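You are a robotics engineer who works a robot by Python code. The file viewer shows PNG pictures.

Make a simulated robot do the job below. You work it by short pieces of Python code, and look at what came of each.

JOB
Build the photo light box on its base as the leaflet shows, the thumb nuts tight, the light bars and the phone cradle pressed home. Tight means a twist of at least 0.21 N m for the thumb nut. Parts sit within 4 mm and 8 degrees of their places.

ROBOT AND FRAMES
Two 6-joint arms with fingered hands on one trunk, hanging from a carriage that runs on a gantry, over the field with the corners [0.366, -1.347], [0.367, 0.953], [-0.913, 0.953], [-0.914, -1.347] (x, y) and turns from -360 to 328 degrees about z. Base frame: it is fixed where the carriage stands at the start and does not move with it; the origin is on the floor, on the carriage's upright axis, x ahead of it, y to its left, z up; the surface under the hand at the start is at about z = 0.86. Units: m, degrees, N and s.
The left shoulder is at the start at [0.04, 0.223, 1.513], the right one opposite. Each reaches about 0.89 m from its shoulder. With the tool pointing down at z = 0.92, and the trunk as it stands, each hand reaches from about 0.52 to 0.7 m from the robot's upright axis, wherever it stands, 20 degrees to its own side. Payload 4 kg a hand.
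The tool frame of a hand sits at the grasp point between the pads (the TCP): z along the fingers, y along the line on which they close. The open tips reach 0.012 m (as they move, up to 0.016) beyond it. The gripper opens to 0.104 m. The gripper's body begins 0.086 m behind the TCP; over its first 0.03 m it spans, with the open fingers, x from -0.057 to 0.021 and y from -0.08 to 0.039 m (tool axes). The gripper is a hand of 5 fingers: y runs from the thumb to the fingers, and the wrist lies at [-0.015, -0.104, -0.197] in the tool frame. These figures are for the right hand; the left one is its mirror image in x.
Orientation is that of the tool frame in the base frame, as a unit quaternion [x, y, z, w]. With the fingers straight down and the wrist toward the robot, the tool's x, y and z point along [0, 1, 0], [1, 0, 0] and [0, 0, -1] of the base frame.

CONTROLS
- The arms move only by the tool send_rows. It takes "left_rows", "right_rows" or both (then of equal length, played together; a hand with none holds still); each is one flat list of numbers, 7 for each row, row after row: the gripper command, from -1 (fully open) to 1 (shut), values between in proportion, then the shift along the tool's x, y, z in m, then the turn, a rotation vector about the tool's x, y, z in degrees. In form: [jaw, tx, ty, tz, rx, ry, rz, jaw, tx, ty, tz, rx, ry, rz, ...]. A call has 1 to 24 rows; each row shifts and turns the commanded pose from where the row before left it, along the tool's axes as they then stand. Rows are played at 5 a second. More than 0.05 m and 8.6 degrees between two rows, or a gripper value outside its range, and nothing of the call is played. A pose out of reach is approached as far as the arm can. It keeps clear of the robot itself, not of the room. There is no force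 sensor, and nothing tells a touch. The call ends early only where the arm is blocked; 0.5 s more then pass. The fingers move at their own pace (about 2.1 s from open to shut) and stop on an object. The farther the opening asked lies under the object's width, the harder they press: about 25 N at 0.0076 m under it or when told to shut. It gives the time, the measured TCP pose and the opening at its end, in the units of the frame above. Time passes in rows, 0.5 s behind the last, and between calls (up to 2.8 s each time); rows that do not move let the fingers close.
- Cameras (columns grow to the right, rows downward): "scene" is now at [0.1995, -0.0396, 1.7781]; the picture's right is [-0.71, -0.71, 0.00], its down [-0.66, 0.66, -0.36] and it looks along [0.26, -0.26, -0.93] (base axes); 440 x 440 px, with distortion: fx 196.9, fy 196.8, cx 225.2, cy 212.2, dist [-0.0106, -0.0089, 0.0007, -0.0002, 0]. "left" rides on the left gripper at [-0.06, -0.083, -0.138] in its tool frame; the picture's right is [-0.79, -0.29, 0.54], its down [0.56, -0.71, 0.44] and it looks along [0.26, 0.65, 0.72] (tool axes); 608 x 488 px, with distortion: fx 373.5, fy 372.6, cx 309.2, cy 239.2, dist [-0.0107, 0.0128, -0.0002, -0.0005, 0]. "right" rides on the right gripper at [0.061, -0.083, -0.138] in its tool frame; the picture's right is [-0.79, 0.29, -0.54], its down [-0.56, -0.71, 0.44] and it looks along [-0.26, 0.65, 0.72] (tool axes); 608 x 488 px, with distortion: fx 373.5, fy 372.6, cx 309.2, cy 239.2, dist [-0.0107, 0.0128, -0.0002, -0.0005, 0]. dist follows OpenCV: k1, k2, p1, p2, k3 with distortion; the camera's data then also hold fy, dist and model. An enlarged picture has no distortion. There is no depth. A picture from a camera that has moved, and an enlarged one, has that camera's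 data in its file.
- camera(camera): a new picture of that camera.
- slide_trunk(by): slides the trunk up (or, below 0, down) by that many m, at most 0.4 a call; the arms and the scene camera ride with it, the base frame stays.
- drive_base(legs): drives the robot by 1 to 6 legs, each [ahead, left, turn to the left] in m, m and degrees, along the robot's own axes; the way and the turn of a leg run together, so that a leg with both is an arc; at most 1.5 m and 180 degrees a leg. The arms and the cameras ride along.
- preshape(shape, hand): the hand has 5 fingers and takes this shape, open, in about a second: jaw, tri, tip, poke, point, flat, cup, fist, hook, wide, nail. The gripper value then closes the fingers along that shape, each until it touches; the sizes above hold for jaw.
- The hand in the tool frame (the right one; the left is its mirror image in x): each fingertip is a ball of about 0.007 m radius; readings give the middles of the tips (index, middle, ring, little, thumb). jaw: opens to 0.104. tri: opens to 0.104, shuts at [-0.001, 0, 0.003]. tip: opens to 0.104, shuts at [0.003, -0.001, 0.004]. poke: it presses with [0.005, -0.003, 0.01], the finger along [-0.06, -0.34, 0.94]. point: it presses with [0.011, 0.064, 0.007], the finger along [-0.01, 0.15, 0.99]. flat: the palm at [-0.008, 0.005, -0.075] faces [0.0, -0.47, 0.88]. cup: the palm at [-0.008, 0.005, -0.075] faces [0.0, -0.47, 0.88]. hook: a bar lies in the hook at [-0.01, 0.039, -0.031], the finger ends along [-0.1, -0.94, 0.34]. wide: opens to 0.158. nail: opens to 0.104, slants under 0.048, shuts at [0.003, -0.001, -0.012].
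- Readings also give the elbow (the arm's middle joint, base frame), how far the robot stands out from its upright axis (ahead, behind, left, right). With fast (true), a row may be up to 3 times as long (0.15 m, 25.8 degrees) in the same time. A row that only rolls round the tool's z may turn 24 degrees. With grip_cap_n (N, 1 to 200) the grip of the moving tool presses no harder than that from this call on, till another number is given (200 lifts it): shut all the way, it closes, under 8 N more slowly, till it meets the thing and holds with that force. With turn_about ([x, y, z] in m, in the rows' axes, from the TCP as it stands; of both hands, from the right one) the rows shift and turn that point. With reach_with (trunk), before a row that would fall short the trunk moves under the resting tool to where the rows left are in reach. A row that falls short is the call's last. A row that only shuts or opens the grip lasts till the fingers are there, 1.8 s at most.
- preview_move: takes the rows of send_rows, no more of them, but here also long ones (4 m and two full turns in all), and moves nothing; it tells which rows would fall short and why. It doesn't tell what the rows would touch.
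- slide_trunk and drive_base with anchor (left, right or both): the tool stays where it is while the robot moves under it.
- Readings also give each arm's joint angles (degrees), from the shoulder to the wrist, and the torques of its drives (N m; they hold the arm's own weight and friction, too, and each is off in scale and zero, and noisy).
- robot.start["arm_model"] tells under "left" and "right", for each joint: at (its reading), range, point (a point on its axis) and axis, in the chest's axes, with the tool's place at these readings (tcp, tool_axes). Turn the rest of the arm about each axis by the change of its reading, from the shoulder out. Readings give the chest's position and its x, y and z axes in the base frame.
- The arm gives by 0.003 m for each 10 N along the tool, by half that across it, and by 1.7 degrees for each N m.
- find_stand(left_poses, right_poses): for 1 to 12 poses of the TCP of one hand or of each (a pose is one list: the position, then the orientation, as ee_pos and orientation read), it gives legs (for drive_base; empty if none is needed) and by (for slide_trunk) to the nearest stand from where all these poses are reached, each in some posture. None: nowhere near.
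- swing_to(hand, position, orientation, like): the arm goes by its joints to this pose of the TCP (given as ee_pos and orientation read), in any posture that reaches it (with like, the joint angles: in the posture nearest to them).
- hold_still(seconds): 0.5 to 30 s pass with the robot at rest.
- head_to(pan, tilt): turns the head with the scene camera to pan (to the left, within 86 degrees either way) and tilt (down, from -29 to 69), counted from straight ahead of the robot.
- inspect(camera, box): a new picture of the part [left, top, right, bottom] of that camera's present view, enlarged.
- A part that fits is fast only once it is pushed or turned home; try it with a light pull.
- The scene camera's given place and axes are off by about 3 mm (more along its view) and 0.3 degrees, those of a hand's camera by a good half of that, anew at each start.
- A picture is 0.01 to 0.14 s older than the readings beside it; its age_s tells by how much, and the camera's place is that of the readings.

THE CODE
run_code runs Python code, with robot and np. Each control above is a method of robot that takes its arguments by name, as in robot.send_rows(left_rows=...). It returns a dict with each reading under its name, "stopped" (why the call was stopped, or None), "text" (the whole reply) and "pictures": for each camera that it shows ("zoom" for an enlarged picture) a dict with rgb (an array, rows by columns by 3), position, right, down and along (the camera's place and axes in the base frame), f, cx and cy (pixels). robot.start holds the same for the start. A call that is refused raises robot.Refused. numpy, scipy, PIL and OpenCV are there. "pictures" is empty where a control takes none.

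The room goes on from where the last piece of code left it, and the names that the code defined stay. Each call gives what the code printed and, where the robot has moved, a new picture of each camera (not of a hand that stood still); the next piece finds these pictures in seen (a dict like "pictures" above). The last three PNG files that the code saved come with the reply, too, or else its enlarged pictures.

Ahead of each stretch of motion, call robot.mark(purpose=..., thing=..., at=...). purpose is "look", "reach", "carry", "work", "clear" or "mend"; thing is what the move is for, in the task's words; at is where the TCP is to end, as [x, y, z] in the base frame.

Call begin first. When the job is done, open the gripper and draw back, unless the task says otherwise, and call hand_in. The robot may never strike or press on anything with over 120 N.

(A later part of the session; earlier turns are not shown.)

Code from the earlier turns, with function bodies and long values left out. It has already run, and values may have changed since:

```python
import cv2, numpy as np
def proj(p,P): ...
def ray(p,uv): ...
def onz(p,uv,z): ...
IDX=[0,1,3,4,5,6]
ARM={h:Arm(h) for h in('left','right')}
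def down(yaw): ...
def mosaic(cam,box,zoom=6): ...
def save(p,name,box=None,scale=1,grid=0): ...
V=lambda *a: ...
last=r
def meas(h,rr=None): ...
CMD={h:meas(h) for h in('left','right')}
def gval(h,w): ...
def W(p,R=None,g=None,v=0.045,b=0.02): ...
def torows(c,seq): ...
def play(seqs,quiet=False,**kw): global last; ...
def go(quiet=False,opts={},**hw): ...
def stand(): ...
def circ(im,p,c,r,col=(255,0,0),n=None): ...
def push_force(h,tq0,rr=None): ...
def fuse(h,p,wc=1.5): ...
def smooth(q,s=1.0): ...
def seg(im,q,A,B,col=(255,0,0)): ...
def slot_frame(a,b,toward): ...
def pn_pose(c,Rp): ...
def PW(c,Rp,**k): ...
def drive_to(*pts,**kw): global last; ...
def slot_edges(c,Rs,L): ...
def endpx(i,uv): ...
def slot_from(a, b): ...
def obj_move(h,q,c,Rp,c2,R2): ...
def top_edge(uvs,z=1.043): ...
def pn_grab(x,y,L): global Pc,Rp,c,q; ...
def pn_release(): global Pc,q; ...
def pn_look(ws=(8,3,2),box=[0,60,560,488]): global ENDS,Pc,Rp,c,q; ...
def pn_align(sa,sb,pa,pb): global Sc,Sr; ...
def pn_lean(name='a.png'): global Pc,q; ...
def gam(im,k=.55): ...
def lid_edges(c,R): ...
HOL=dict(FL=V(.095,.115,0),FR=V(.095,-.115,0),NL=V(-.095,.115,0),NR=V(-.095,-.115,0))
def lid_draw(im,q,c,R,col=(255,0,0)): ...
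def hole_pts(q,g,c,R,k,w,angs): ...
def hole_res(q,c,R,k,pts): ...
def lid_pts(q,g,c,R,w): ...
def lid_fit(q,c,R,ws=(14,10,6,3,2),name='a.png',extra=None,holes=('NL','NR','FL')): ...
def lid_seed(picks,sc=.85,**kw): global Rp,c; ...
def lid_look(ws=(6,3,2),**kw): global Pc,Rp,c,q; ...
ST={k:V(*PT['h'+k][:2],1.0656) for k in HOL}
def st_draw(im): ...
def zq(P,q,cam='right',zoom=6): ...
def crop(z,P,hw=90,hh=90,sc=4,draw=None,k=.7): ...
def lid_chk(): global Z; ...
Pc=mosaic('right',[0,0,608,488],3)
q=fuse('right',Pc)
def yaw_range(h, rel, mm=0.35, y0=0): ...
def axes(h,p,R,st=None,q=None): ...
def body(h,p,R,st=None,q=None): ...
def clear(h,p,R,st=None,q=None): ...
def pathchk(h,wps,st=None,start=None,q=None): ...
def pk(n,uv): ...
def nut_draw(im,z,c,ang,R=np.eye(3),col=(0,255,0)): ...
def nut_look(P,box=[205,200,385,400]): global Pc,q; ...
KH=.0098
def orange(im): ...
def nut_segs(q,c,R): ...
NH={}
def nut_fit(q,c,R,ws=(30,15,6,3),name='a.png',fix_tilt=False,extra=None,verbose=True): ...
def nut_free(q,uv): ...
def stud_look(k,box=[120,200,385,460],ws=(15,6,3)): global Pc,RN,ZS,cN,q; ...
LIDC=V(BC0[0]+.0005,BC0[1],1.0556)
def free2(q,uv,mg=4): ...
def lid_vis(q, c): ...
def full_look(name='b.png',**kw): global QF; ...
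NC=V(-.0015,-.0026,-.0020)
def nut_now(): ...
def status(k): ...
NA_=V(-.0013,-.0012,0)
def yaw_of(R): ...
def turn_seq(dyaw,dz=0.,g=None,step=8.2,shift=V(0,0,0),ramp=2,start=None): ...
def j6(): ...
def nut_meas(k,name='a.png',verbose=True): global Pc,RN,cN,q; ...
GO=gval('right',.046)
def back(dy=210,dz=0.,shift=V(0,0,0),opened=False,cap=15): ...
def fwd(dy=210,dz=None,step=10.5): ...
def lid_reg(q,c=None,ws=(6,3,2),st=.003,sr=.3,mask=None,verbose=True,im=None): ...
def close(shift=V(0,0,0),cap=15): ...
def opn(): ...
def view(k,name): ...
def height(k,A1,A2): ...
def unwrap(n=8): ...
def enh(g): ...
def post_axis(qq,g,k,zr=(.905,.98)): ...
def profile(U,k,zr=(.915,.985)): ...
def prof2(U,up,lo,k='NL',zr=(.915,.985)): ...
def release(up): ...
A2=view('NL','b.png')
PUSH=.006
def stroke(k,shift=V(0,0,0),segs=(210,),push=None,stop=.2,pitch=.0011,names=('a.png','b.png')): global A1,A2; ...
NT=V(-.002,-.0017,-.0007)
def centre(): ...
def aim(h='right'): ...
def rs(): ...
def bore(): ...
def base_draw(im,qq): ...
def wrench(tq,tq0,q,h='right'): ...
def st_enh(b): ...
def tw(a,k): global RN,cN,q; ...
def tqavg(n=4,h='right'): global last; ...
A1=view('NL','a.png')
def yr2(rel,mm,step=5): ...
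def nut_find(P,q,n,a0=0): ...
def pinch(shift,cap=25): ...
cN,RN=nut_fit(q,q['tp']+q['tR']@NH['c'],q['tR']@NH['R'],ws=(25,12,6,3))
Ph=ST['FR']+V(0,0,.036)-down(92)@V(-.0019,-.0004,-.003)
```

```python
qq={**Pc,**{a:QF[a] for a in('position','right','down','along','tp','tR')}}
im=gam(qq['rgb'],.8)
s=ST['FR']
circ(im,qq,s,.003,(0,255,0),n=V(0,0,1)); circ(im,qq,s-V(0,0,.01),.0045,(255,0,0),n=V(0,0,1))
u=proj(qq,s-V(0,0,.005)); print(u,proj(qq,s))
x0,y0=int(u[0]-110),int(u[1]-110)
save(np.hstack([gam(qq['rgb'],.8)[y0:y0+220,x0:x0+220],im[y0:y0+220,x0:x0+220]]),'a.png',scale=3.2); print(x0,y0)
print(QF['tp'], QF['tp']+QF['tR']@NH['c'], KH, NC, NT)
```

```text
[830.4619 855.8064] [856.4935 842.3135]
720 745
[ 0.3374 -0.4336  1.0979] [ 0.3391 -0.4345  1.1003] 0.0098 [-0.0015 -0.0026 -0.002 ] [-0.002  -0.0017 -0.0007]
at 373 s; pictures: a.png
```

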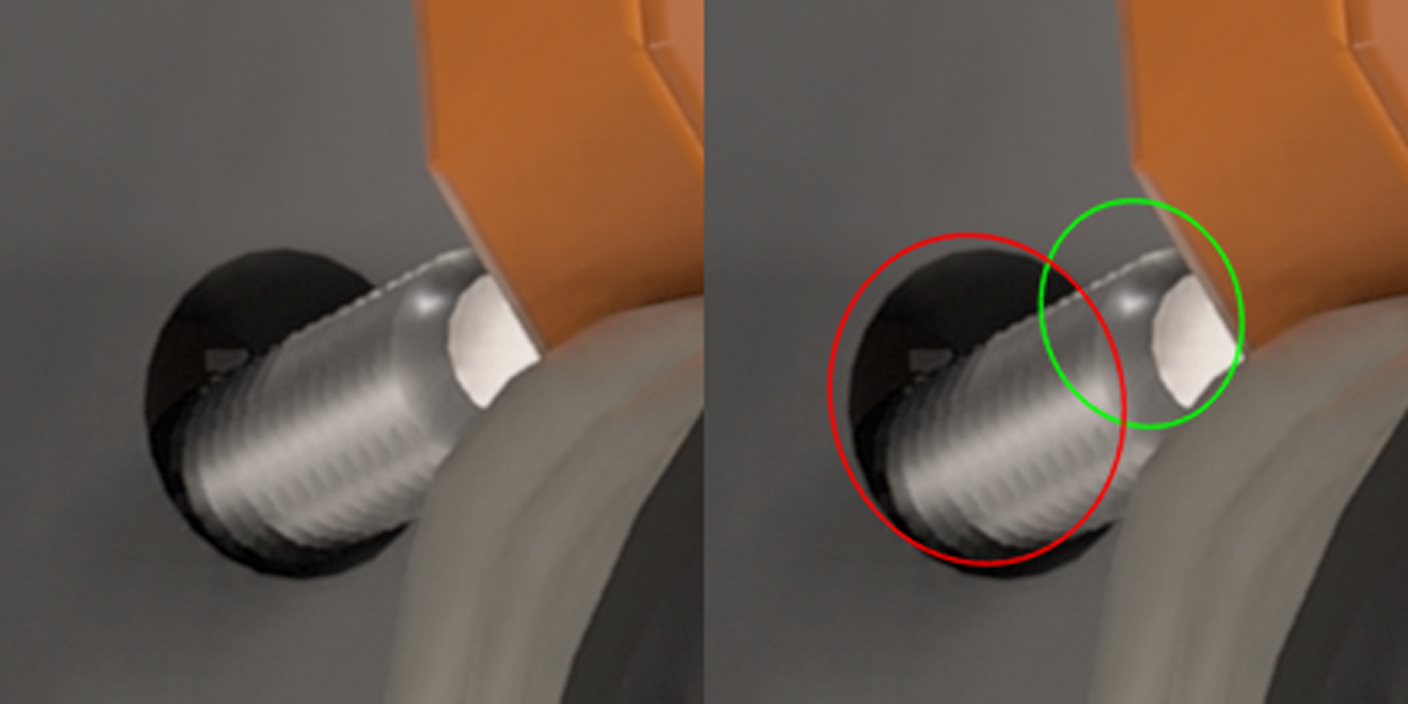

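```python
print(onz(qq,(877.2,851.6),1.0656)-ST['FR'], onz(qq,(810.6,873.8),1.0556)-ST['FR'])
print(onz(q,(877.2,851.6),1.0656)-ST['FR'])
cu=proj(q,cN); d=ray(qq,cu)
for dz in (0,-.0007,-.0014,-.0019):
    X=onz(qq,cu,1.1003+dz); print(dz,X-ST['FR'],QF['tR'].T@(X-QF['tp']))
print(ST, HOL, LIDC)
```

```text
[0.0021 0.0003 0.    ] [ 0.0006 -0.0001 -0.01  ]
[ 0.0005 -0.0011  0.    ]
0 [0.0005 0.002  0.0347] [-0.0017 -0.001  -0.0024]
-0.0007 [0.0008 0.0024 0.034 ] [-0.002  -0.0006 -0.0017]
-0.0014 [0.0011 0.0028 0.0333] [-0.0023 -0.0002 -0.001 ]
-0.0019 [0.0013 0.0031 0.0328] [-0.0025  0.0001 -0.0005]
{'FL': array([ 0.3388, -0.2065,  1.0656]), 'FR': array([ 0.3386, -0.4365,  1.0656]), 'NL': array([ 0.1489, -0.2065,  1.0656]), 'NR': array([ 0.1486, -0.4365,  1.0656])} {'FL': array([0.095, 0.115, 0.   ]), 'FR': array([ 0.095, -0.115,  0.   ]), 'NL': array([-0.095,  0.115,  0.   ]), 'NR': array([-0.095, -0.115,  0.   ])} [ 0.2442 -0.3215  1.0556]
at 373 s; pictures: none, as the robot has not moved
```

```python
tq0=np.array(last['right_joint torques'])
SO={'FR':V(.0021,.0003,0)}
p,R=CMD['right']
go(right=[W(p+V(.0014,-.0019,-.0165),R,v=.008)])
NCk=V(-.0022,-.0004,-.0013)
full_look(name=None)
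print('nut top off',((QF['tp']+QF['tR']@NCk-ST['FR']-SO['FR']-V(0,0,-.01))*1000).round(1), push_force('right',tq0))
stud_look('FR')
```

```text
["right joints allow a turn about the tool's z of: [240.0, -20.0]"]
right t 374.4 p [ 0.3364 -0.4381  1.0828] err mm [-1.7 -0.   0.7] deg [-0.2  0.1 -0.1] open 0.0205 q [43.5, 18.0, 0.0, 54.6, 50.4, -104.9, -94.4] tq [14.21, 3.36, -0.33, 6.71, -0.05, 0.0, 0.0]
reg: TCP shift mm [ 1.7  2.  -0.7] rot [-0.15 -0.09  0.43] res 0.26 0.49 [10, 42, 34, 33, 60, 60, 60, 60, 60, 60]
nut top off [ 0.5  0.1 27.5] -0.5116416371049565
nut top [ 0.339  -0.4388  1.0852] axis [1.5 2. ] yaw 91.2 | in tool mm [-1.6 -1.1 -2.7] tilt [-1.5  1.9] yaw in hand -0.7 res 0.45 85
at 374 s; pictures: scene, right, a.png
```

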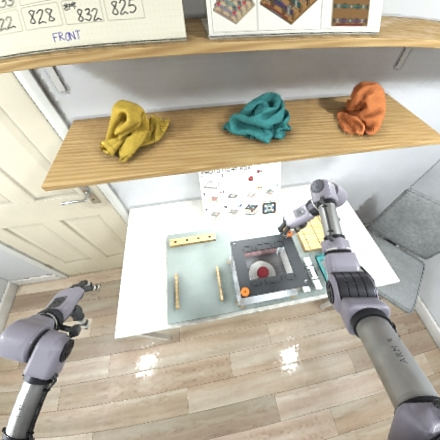

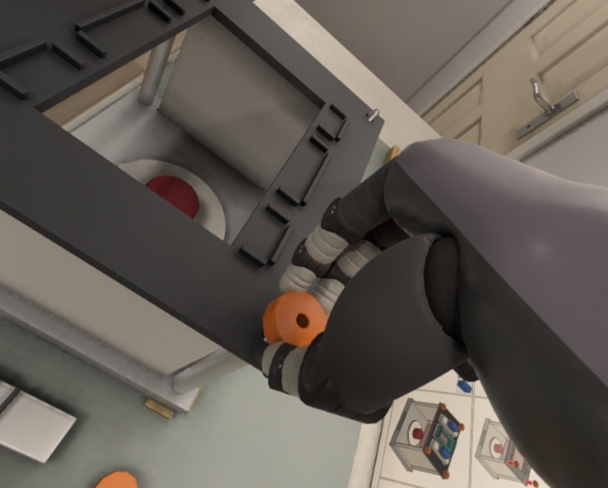

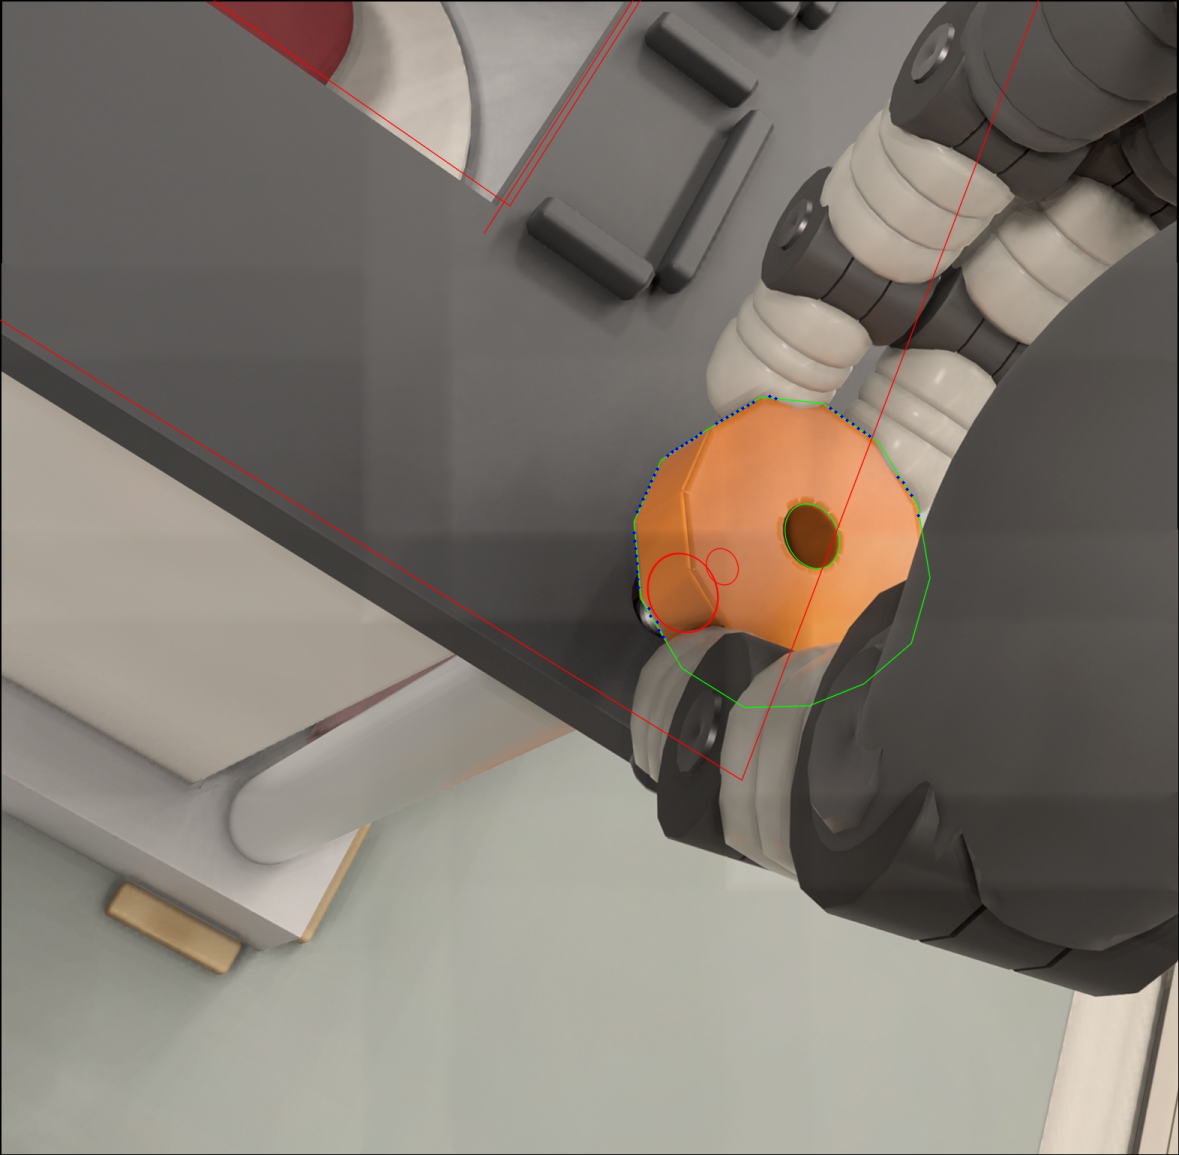

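```python
tq0=np.array(last['right_joint torques'])
p,R=CMD['right']
go(right=[W(p+V(0,0.0002,-.009),R,v=.003)])
def st2(k):
    full_look(name=None)
    o=(QF['tp']+QF['tR']@NCk-ST[k]-SO[k]-V(0,0,-.01))*1000
    print('nut top off',o.round(1),'N',round(push_force('right',tq0),1)); stud_look(k); return o
o=st2('FR')
```

```text
["right joints allow a turn about the tool's z of: [240.0, -20.0]"]
right t 375.4 p [ 0.3378 -0.4353  1.0734] err mm [-0.3  2.6  0.3] deg [-0.1 -0.  -0.1] open 0.0205 q [43.7, 17.7, 0.0, 52.8, 49.9, -103.7, -95.7] tq [13.36, 3.71, -0.41, 6.12, -0.14, 0.19, -0.04]
reg: TCP shift mm [0.9 1.5 0.2] rot [-0.11 -0.12  0.27] res 0.25 0.5 [11, 39, 33, 32, 60, 60, 53, 60, 57, 60]
nut top off [ 0.5  1.  19. ] N 2.0
nut top [ 0.3395 -0.4377  1.0759] axis [0.6 0.7] yaw 91.1 | in tool mm [-1.4 -1.3 -2.8] tilt [-0.6  0.6] yaw in hand -0.9 res 0.39 89
at 375 s; pictures: scene, right, a.png
```

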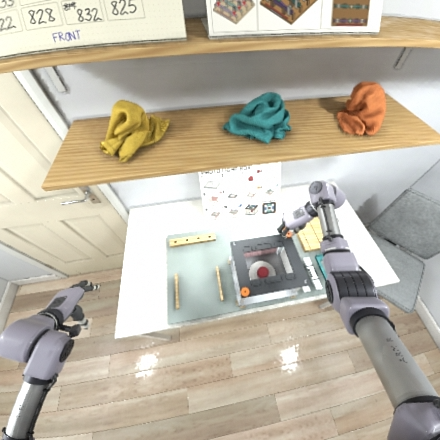

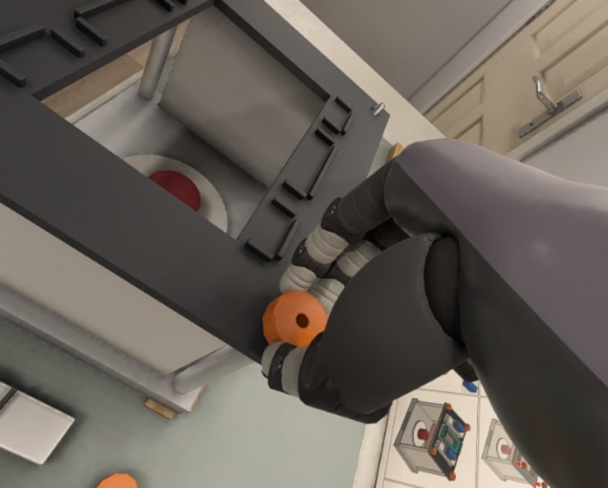

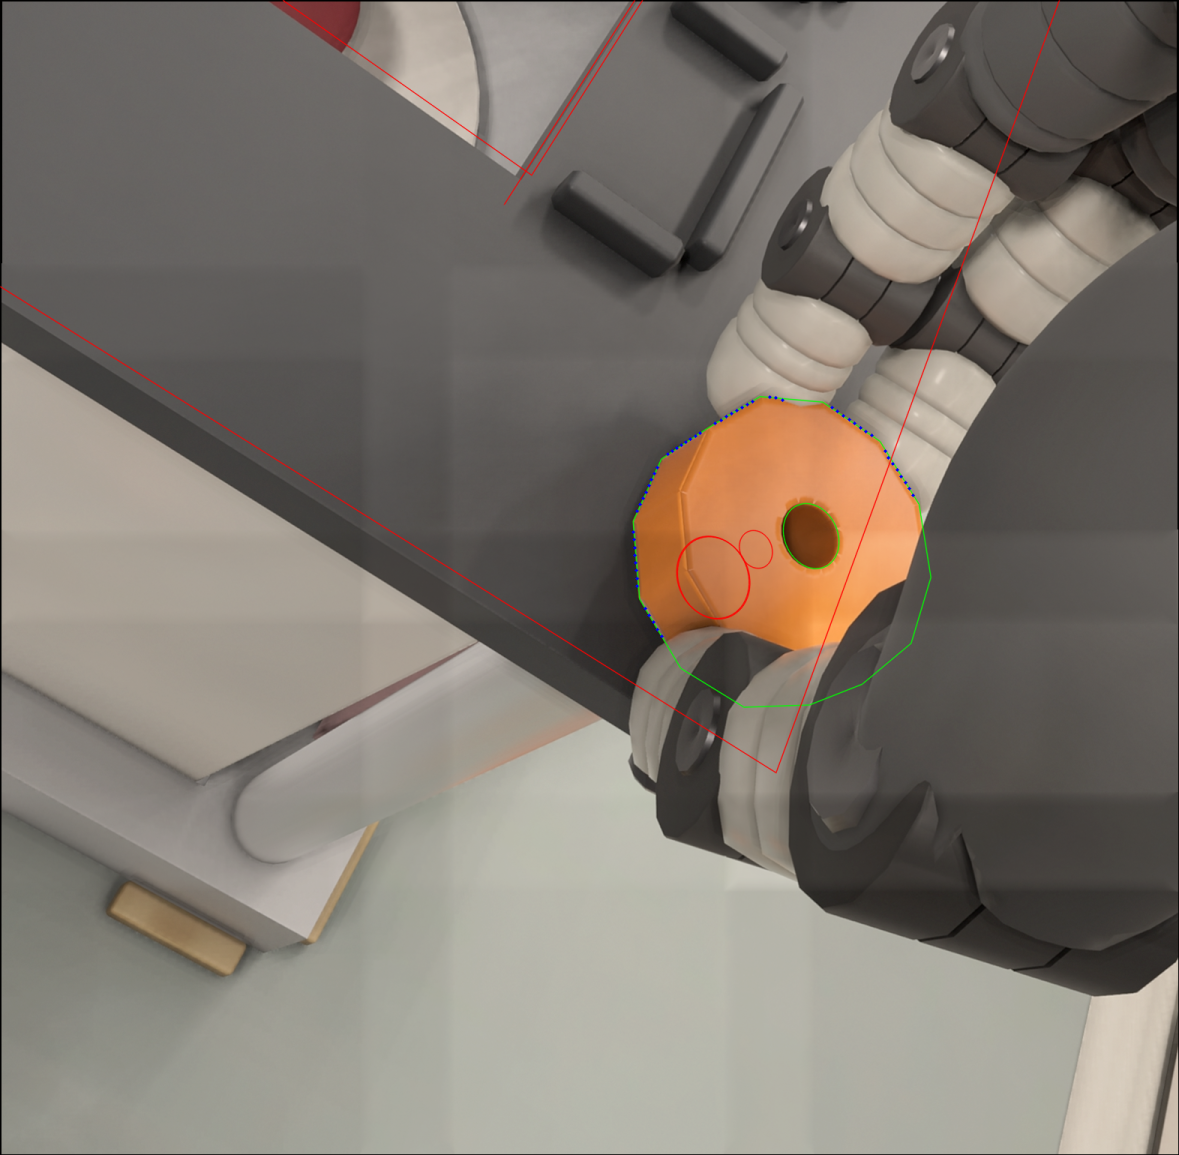

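```python
print(NA_,GO,gval('right',.046))
def stroke(k,shift=V(0,0,0),segs=(240,),push=None,stop=.2,pitch=.0011,names=('a.png','b.png'),first=False,back=None,lift=0.):
    global A1,A2
    push=PUSH if push is None else push
    if not first: close(shift,cap=25)
    done=0
    for i,a in enumerate(segs):
        sh=shift if (first and i==0) else V(0,0,0)
        s=turn_seq(-a,dz=-a/360*pitch,step=10.5,g=1.,start=(CMD['right'][0]+sh-V(0,0,push if i==0 else 0),CMD['right'][1]))
        if i==0: p,R=CMD['right']; s=[(p+sh-V(0,0,push*.5),R,1.)]+s
        play({'right':s},quiet=True,grip_cap_n=25); done+=a
        print('  turned',done,'err z %.1f'%((meas('right')[0]-CMD['right'][0])[2]*1000),'tq',last['right_joint torques'])
        if j6()>stop: print('TWIST UP'); return None
    release(push+lift); A1=view(k,names[0])
    play({'right':turn_seq(back or done,step=15,g=GO,ramp=3)},quiet=True); A2=view(k,names[1]); return height(k,A1,A2)
rs()
s=turn_seq(-232,step=10.5,g=1.,start=(CMD['right'][0]-V(0,0,.006),CMD['right'][1]))
print(len(s),robot.preview_move(right_rows=torows(CMD['right'],s[:24]))['text'][:400])
b=min((clear('right',p,R,None,None)[0] for p,R,g in s),key=lambda c:c[0]); print(b)
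```

```text
[-0.0013 -0.0012  0.    ] 0.11538461538461531 0.11538461538461531
25 every row is in reach
right fingertips at the last pose, as now bent (base frame): [[0.331, -0.457, 1.063], [0.319, -0.445, 1.063], [0.323, -0.417, 1.132], [0.315, -0.404, 1.137], [0.353, -0.427, 1.064]]
(0.035, 'thumb', 'nFR')
at 375 s; pictures: scene
```

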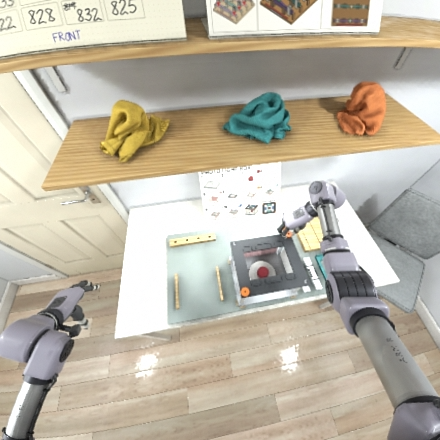

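```python
def stroke(k,shift=V(0,0,0),segs=(240,),push=None,stop=.2,pitch=.0011,names=('a.png','b.png'),first=False,back=None,lift=0.):
    global A1,A2
    push=PUSH if push is None else push
    if not first: close(shift,cap=25)
    done=0
    for i,a in enumerate(segs):
        sh=shift if (first and i==0) else V(0,0,0)
        s=turn_seq(-a,dz=-a/360*pitch,step=11.6,g=1.,start=(CMD['right'][0]+sh-V(0,0,push if i==0 else 0),CMD['right'][1]))
        if i==0: p,R=CMD['right']; s=[(p+sh-V(0,0,push*.5),R,1.)]+s
        play({'right':s},quiet=True,grip_cap_n=25); done+=a
        print('  turned',done,'err z %.1f'%((meas('right')[0]-CMD['right'][0])[2]*1000),'tq',last['right_joint torques'])
        if j6()>stop: print('TWIST UP'); return None
    release(push+lift); A1=view(k,names[0])
    play({'right':turn_seq(back or done,step=15,g=GO,ramp=3)},quiet=True); A2=view(k,names[1]); return height(k,A1,A2)
robot.mark(purpose='work',thing='thumb nut',at=[float(x) for x in ST['FR']+V(0,0,.004)])
h=stroke('FR',shift=V(0,.0007,0),segs=(230,),first=True,back=240,push=.0055)
sh=centre()
```

```text
turned 230 err z 6.2 tq [11.74, 0.81, -0.29, 4.18, -0.27, 0.24, 0.05]
  nut top above lid: by size 19.4, on the stud axis 17.2 mm; off axis [ 1.9 -4. ] TCP z 1.0725 j6 0.02
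  in tool [-1.8 -3.7 -2.5] yaw in hand -1.8
  nut top above lid: by size 19.3, on the stud axis 18.4 mm; off axis [ 0.7 -1.1] TCP z 1.0727 j6 -0.02
  in tool [-2.9 -2.4 -2.2] yaw in hand -1.2
== top above lid 19.81 off [ 1.1 -2.9] 1.42
  hand should move by mm [array([0.9, 2.3, 2.2]), array([ 1.5, -2.2,  2. ])]
at 387 s; pictures: scene, right, a.png, b.png
```

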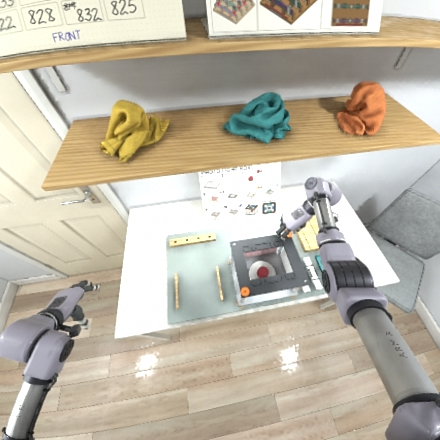

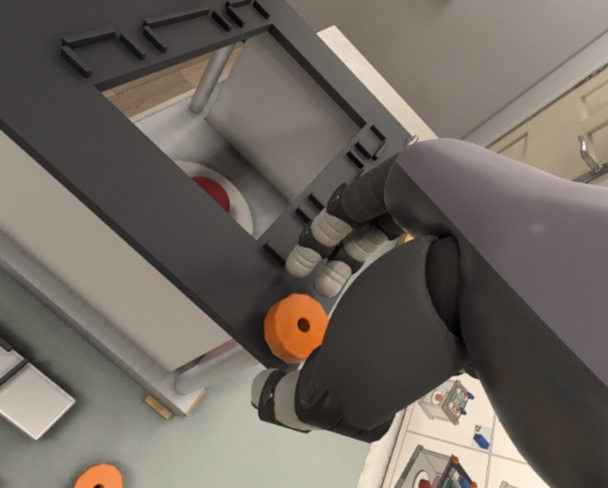

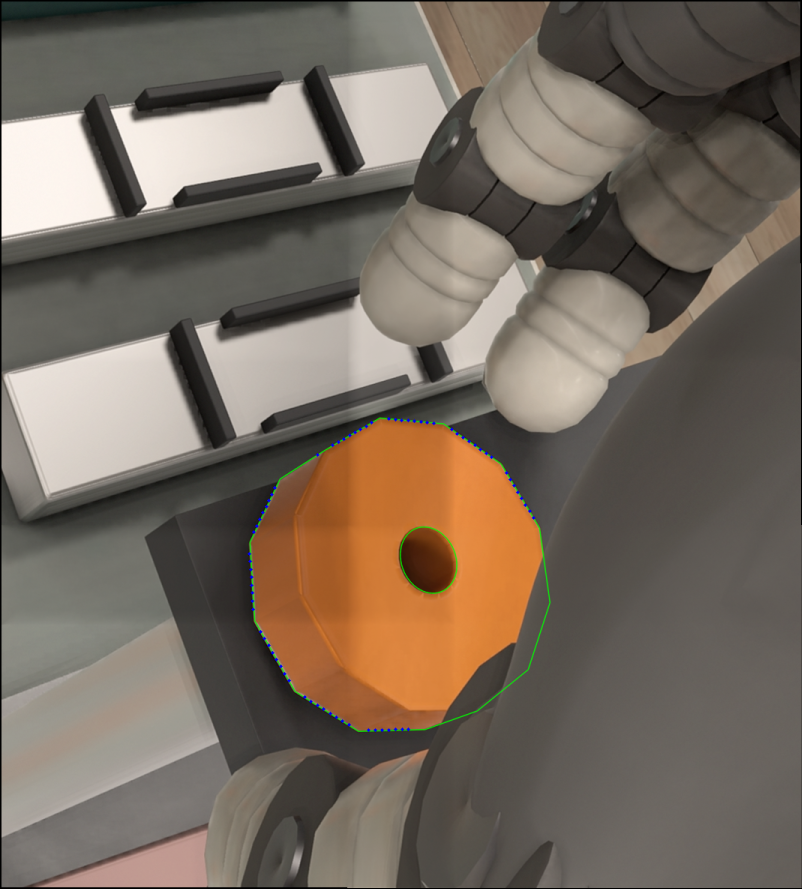

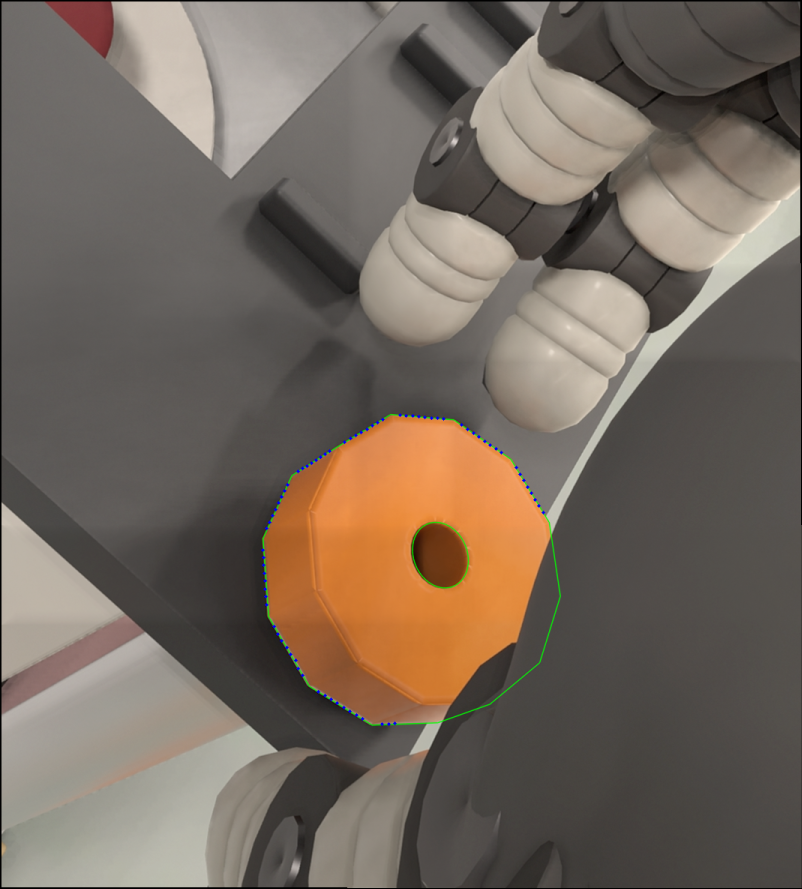

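```python
CAMT=V(.061,-.083,-.138)
def intool(A,bias=.0013):
    c=A[2]; d=c-CAMT; return c+d/d[2]*bias
def centre2():
    ds=[A[0]['tR']@(intool(A)-NT) for A in(A1,A2)]; print('  hand should move by mm',[(d*1000).round(1) for d in ds]); return (ds[0]+ds[1])/2
def view(k,name,reg=True):
    global Pc,q,cN,RN
    if reg: full_look(name=None,verbose=False)
    Pc=mosaic('right',[205,200,385,400],6); q={**Pc,**{a:QF[a] for a in('position','right','down','along','tp','tR')}} if reg else fuse('right',Pc)
    cN,RN=nut_fit(q,q['tp']+q['tR']@NH['c'],q['tR']@NH['R'],ws=(25,12,6,3),name=name,verbose=False)
    s=ST[k]+SO[k]; d=ray(q,proj(q,cN)); t=((s-q['position'])[:2]@d[:2])/(d[:2]@d[:2]); X=q['position']+t*d
    print('  %s top: size %.2f axis %.2f'%('reg' if reg else 'raw',(cN[2]-1.0556)*1000,(X[2]-1.0556)*1000),'off',((cN-ST[k])[:2]*1000).round(1),'TCPz %.4f'%q['tp'][2],'in tool',(NH['c']*1000).round(1),'tilt',np.degrees(RN[:2,2]).round(1),'phase %.1f'%np.degrees(np.arctan2(*(down(0)@NH['R'])[[1,0],0])))
    return (dict(q),proj(q,cN),NH['c'].copy(),cN[2]-1.0556)
def stroke(k,shift=V(0,0,0),segs=(240,),push=None,stop=.2,pitch=.0011,names=('a.png','b.png'),first=False,back=None,lift=0.,regs=(False,True)):
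    global A1,A2
    push=PUSH if push is None else push
    if not first: close(shift,cap=25)
    done=0
    for i,a in enumerate(segs):
        sh=shift if (first and i==0) else V(0,0,0)
        s=turn_seq(-a,dz=-a/360*pitch,step=11.6,g=1.,start=(CMD['right'][0]+sh-V(0,0,push if i==0 else 0),CMD['right'][1]))
        if i==0: p,R=CMD['right']; s=[(p+sh-V(0,0,push*.5),R,1.)]+s
        play({'right':s},quiet=True,grip_cap_n=25); done+=a
        print('  turned',done,'err z %.1f'%((meas('right')[0]-CMD['right'][0])[2]*1000),'tq',last['right_joint torques'])
        if j6()>stop: print('TWIST UP'); return None
    release(push+lift); A1=view(k,names[0],regs[0])
    play({'right':turn_seq(back or done,step=15,g=GO,ramp=3)},quiet=True); A2=view(k,names[1],regs[1]); return A2[3]
A1=(A1[0],A1[1],V(-1.8,-3.7,-2.5)/1000); A2=view('FR','b.png'); sh=centre2()
rs(); print(CMD['right'][0],meas('right')[0])
h=stroke('FR',shift=sh); sh=centre2()
```

```text
reg top: size 19.27 axis 16.72 off [ 0.7 -1.1] TCPz 1.0727 in tool [-2.9 -2.4 -2.1] tilt [ 0.3 -0.1] phase -1.2
  hand should move by mm [array([0.6, 1.1, 0.5]), array([1.5, 0.4, 0.1])]
[ 0.3376 -0.4366  1.0732] [ 0.3372 -0.4367  1.0732]
  turned 240 err z 5.0 tq [11.63, 0.19, -0.2, 4.36, -0.39, 0.09, -0.06]
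  raw top: size 18.87 axis 18.35 off [2.4 1.3] TCPz 1.0728 in tool [-1.3 -2.9 -1.6] tilt [-0.   0.8] phase -0.6
  reg top: size 18.99 axis 17.16 off [ 1.5 -0.9] TCPz 1.0739 in tool [-1.6 -3.2 -0.7] tilt [ 0.4 -0. ] phase -0.6
  hand should move by mm [array([ 0.4,  0.2, -0.4]), array([ 0.4, -0.6, -1.3])]
at 400 s; pictures: scene, a.png, b.png
```

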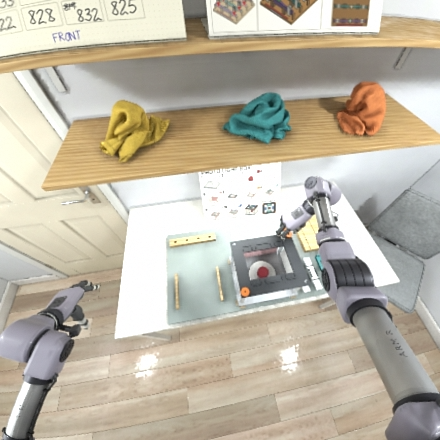

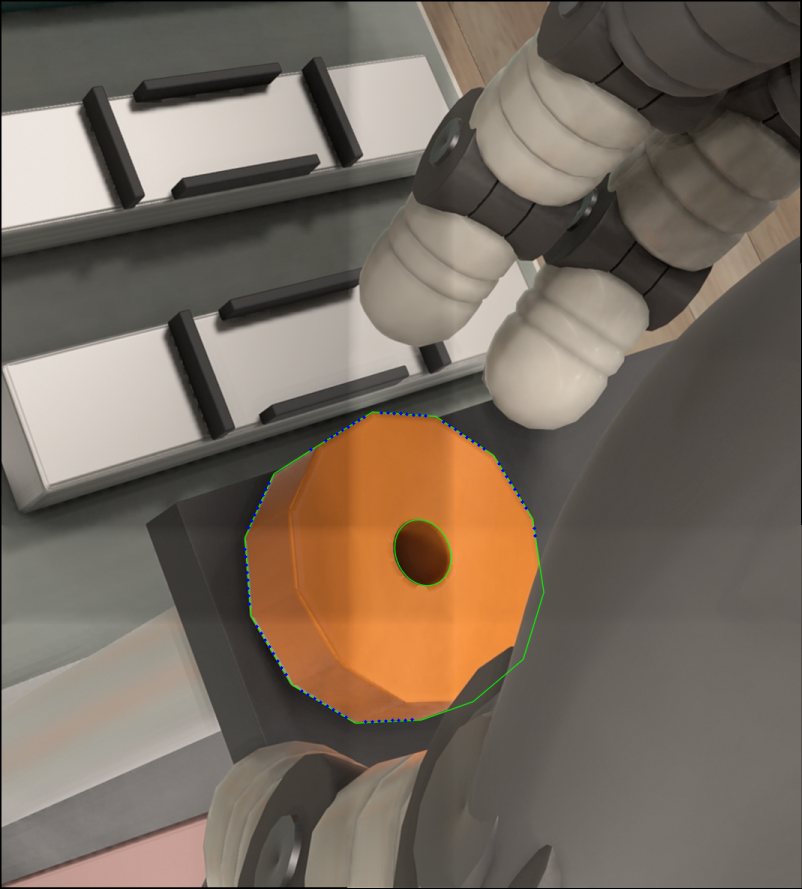

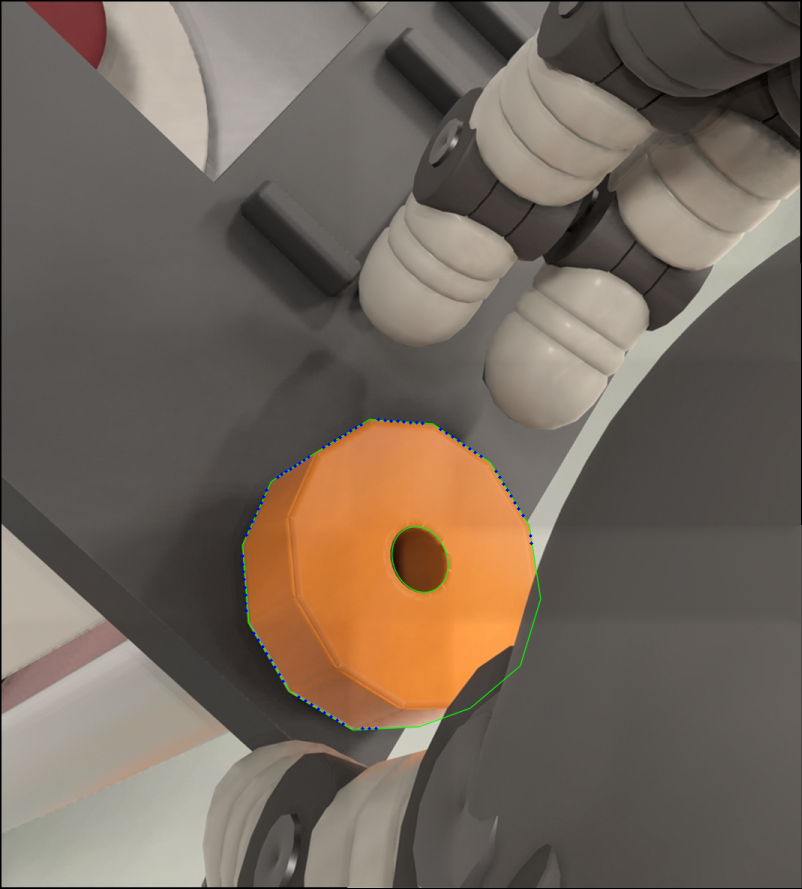

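```python
rs(); h=stroke('FR',shift=sh); sh=centre2(); BORE=[]; bore()
```

```text
turned 240 err z 5.1 tq [12.41, 0.5, -0.36, 3.89, -0.28, 0.27, 0.02]
  raw top: size 18.22 axis 17.92 off [2.3 0.8] TCPz 1.0726 in tool [-2.  -3.1 -1.2] tilt [-0.1  0.6] phase -1.6
  reg top: size 18.42 axis 16.90 off [ 1.7 -0.8] TCPz 1.0728 in tool [-1.2 -2.8 -1.2] tilt [0.4 0. ] phase -1.2
  hand should move by mm [array([ 0.1,  0.9, -0.8]), array([-0.1, -0.4, -0.8])]
at 413 s; pictures: scene, a.png, b.png, c.png
```

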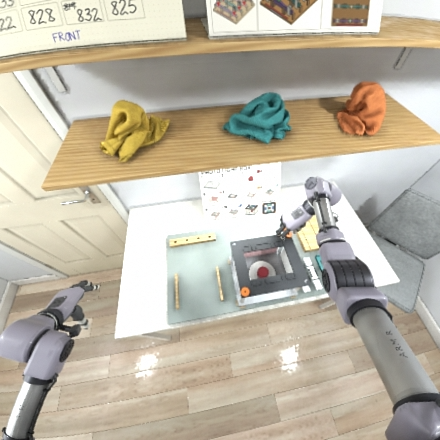

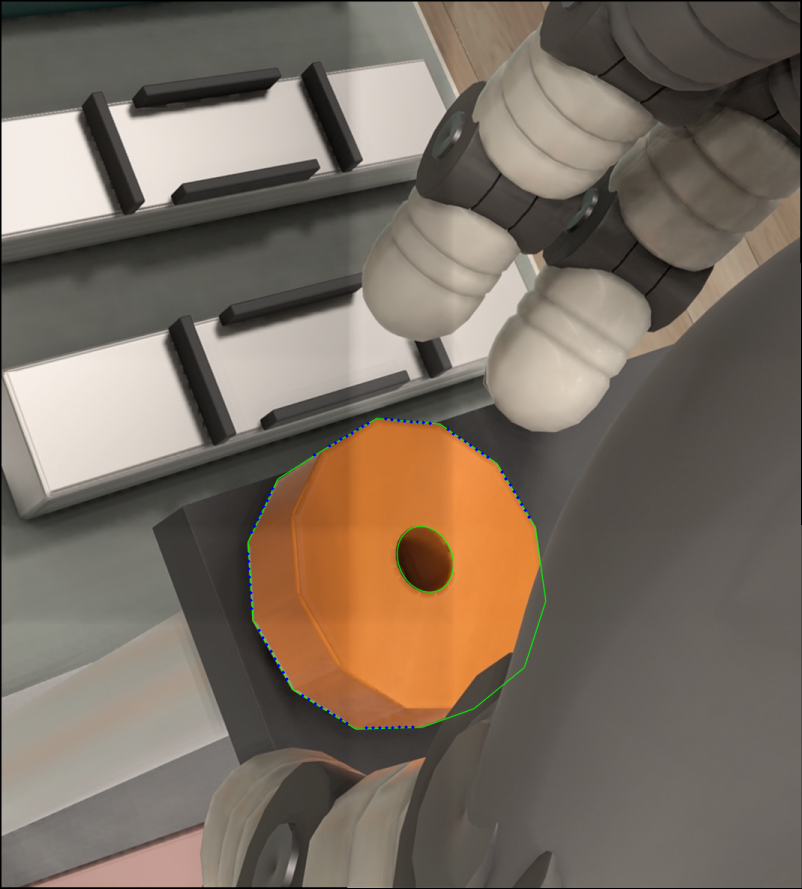

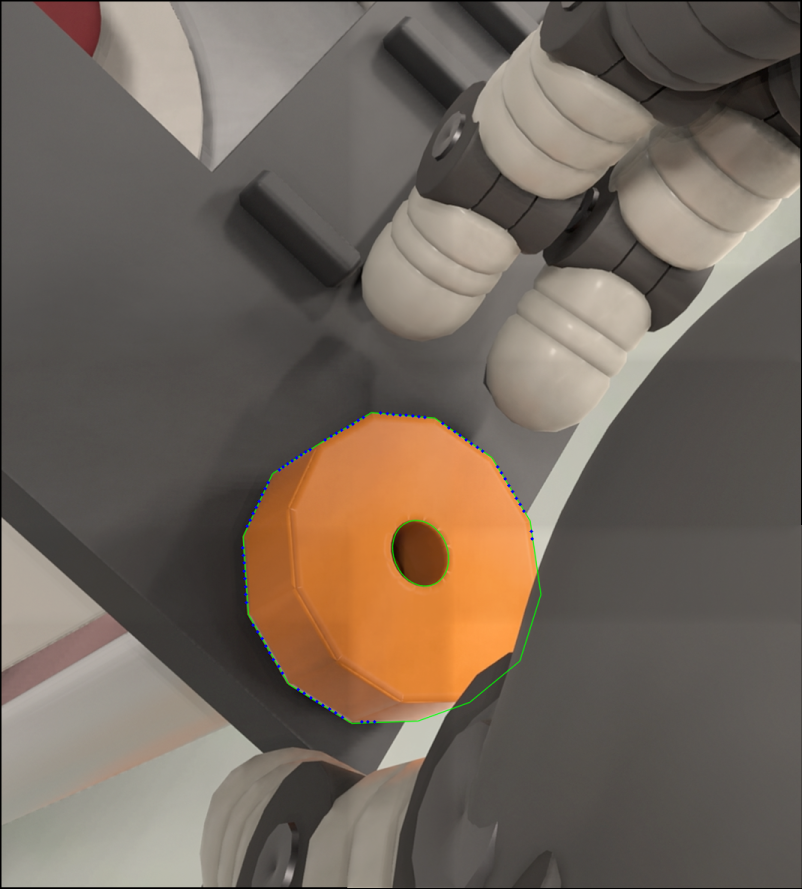

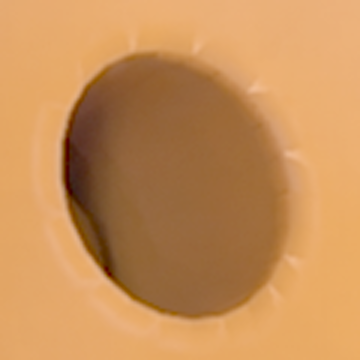

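```python
for i in range(2):
    rs(); h=stroke('FR',shift=sh,names=(None,'b.png')); sh=centre2(); bore()
```

```text
turned 240 err z 6.0 tq [12.3, -0.15, -0.14, 4.46, -0.35, -0.1, -0.07]
  raw top: size 17.47 axis 17.45 off [2.1 0.3] TCPz 1.0716 in tool [-0.7 -3.1 -1.4] tilt [-0.1  0.6] phase -1.5
  reg top: size 17.79 axis 16.84 off [ 2.  -0.4] TCPz 1.0724 in tool [-1.8 -3.4 -1. ] tilt [0.3 0.1] phase -1.1
  hand should move by mm [array([ 1. , -0.1, -0.6]), array([ 0.6, -0.9, -1. ])]
  turned 240 err z 4.1 tq [12.3, 0.12, -0.53, 4.25, -0.19, 0.25, -0.03]
  raw top: size 16.92 axis 16.78 off [2.1 1.1] TCPz 1.0702 in tool [-1.7 -2.9 -2.3] tilt [-0.2  0.7] phase -0.5
  reg top: size 17.00 axis 15.60 off [ 1.8 -0.7] TCPz 1.0709 in tool [-1.7 -2.7 -1.6] tilt [ 0.4 -0.1] phase -0.4
  hand should move by mm [array([0.1, 0.5, 0.3]), array([ 0.4, -0.2, -0.4])]
at 440 s; pictures: scene, b.png, c.png
```

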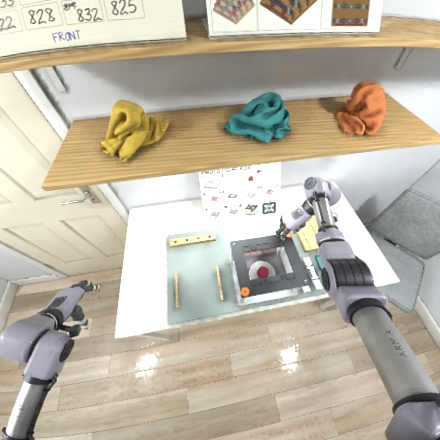

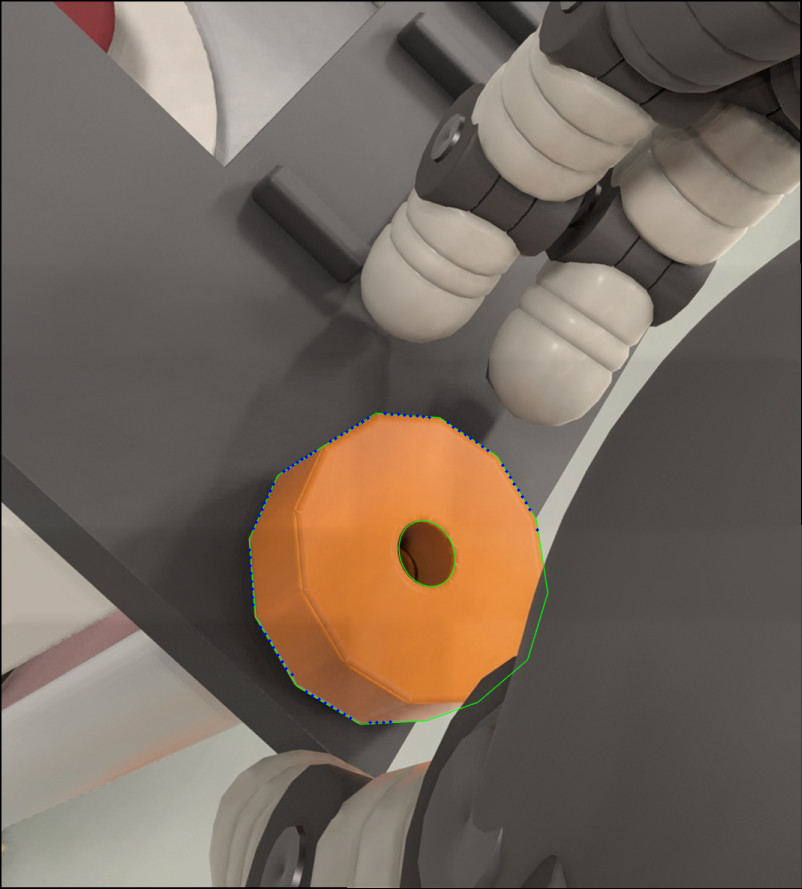

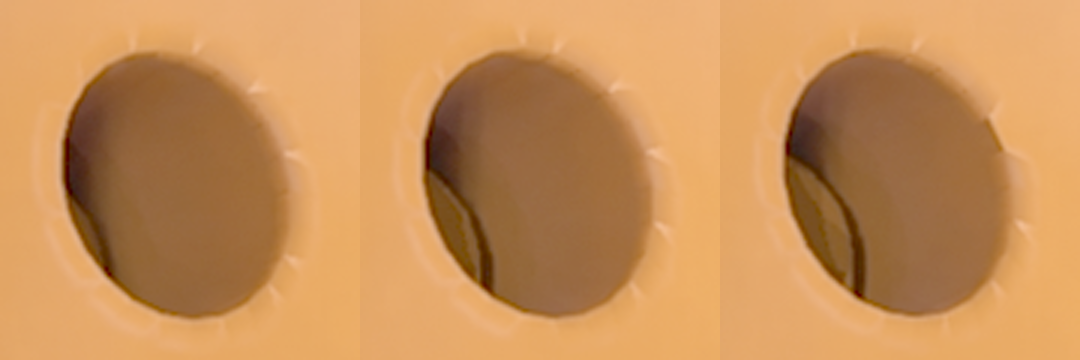

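```python
rs(); h=stroke('FR',shift=sh*V(1,1,0),names=(None,'b.png'),lift=.0015); sh=centre2(); bore()
```

```text
turned 240 err z 3.9 tq [12.24, 0.52, 0.09, 3.92, -0.2, -0.01, 0.02]
  raw top: size 16.46 axis 16.86 off [1.8 0.3] TCPz 1.0724 in tool [-0.7 -2.3  0.4] tilt [0.1 0.6] phase -1.7
  reg top: size 16.60 axis 14.15 off [ 1.8 -1.5] TCPz 1.0731 in tool [-1.1 -3.6  1. ] tilt [ 0.4 -0.1] phase -1.3
  hand should move by mm [array([ 0.3, -0.6, -2.4]), array([-0. , -1.1, -3. ])]
at 453 s; pictures: scene, b.png, c.png
```

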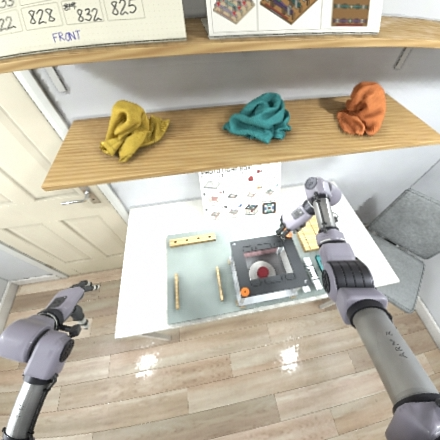

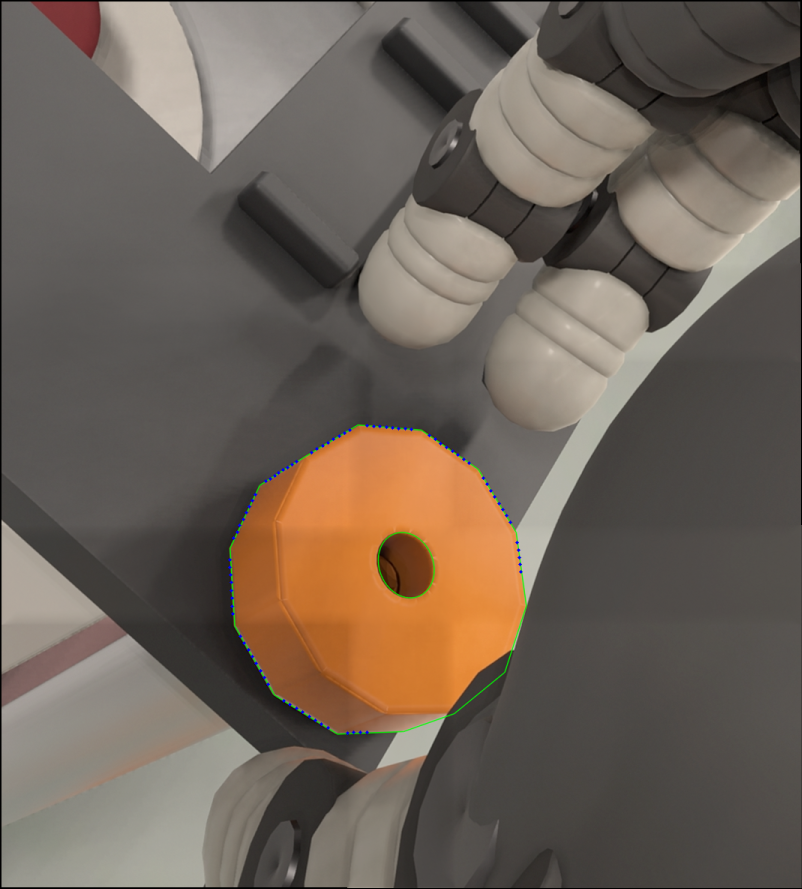

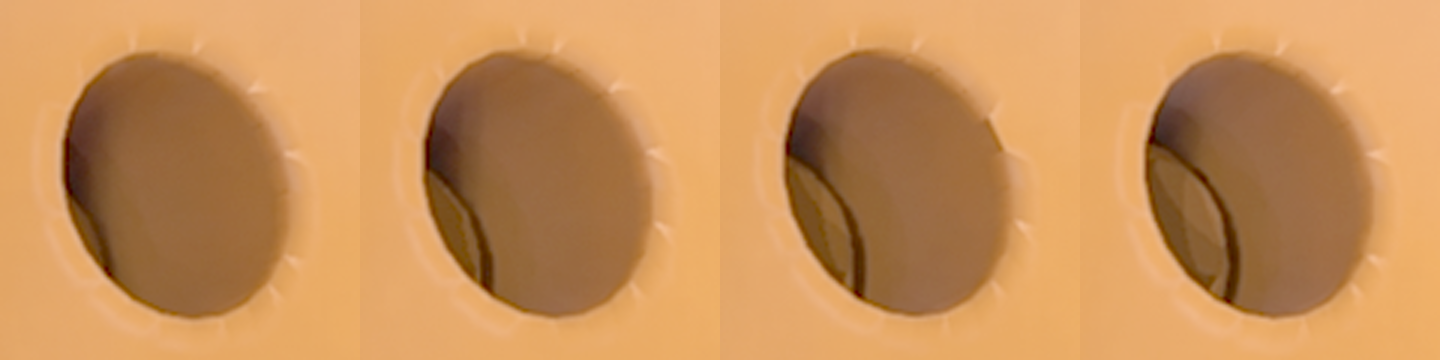

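```python
rs(); sh2=sh.copy(); sh2[2]=-.002
h=stroke('FR',shift=sh2,segs=(120,60,60),stop=.13,names=(None,'b.png'),lift=.002)
if h is not None: sh=centre2(); bore()
```

```text
turned 120 err z 4.5 tq [8.17, 2.14, -0.41, 4.35, -0.99, 0.43, 0.16]
TWIST UP
at 458 s; pictures: scene, right
```

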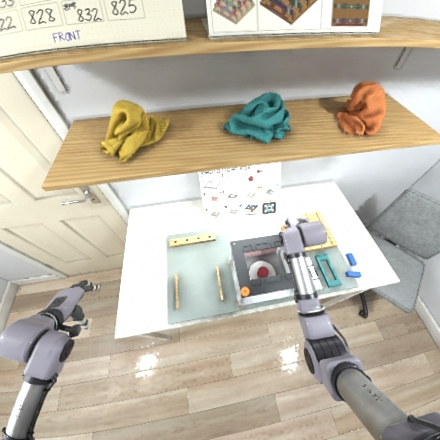

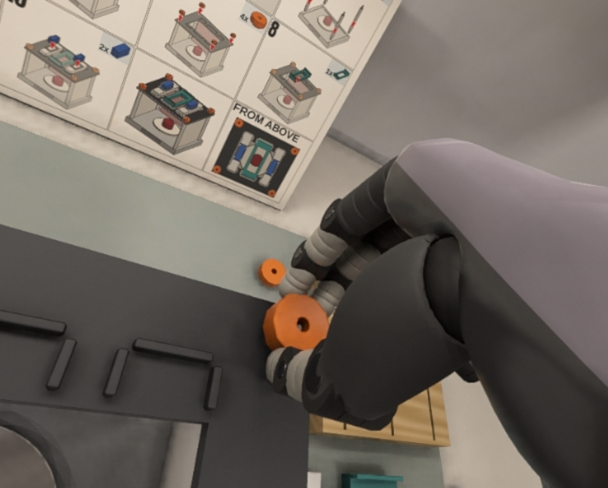

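```python
tw(0,'FR'); print(ARM['right'].jac(np.array(last['right_joint angles'])[IDX])[:,5].round(3))
```

```text
nut top [ 0.3381 -0.4366  1.0711] axis [ 1.6 -0.2] yaw -11.0 | in tool mm [-1.8 -3.3 -4.1] tilt [0.4 1.7] yaw in hand 6.8 res 0.27 87
tips [ 0.0074  0.0152  0.0029 -0.0098  0.0158  0.0036 -0.0015 -0.0206  0.0021]
[ 0.022  0.03   0.009  0.577 -0.179 -0.797]
at 458 s; pictures: a.png, c.png
```

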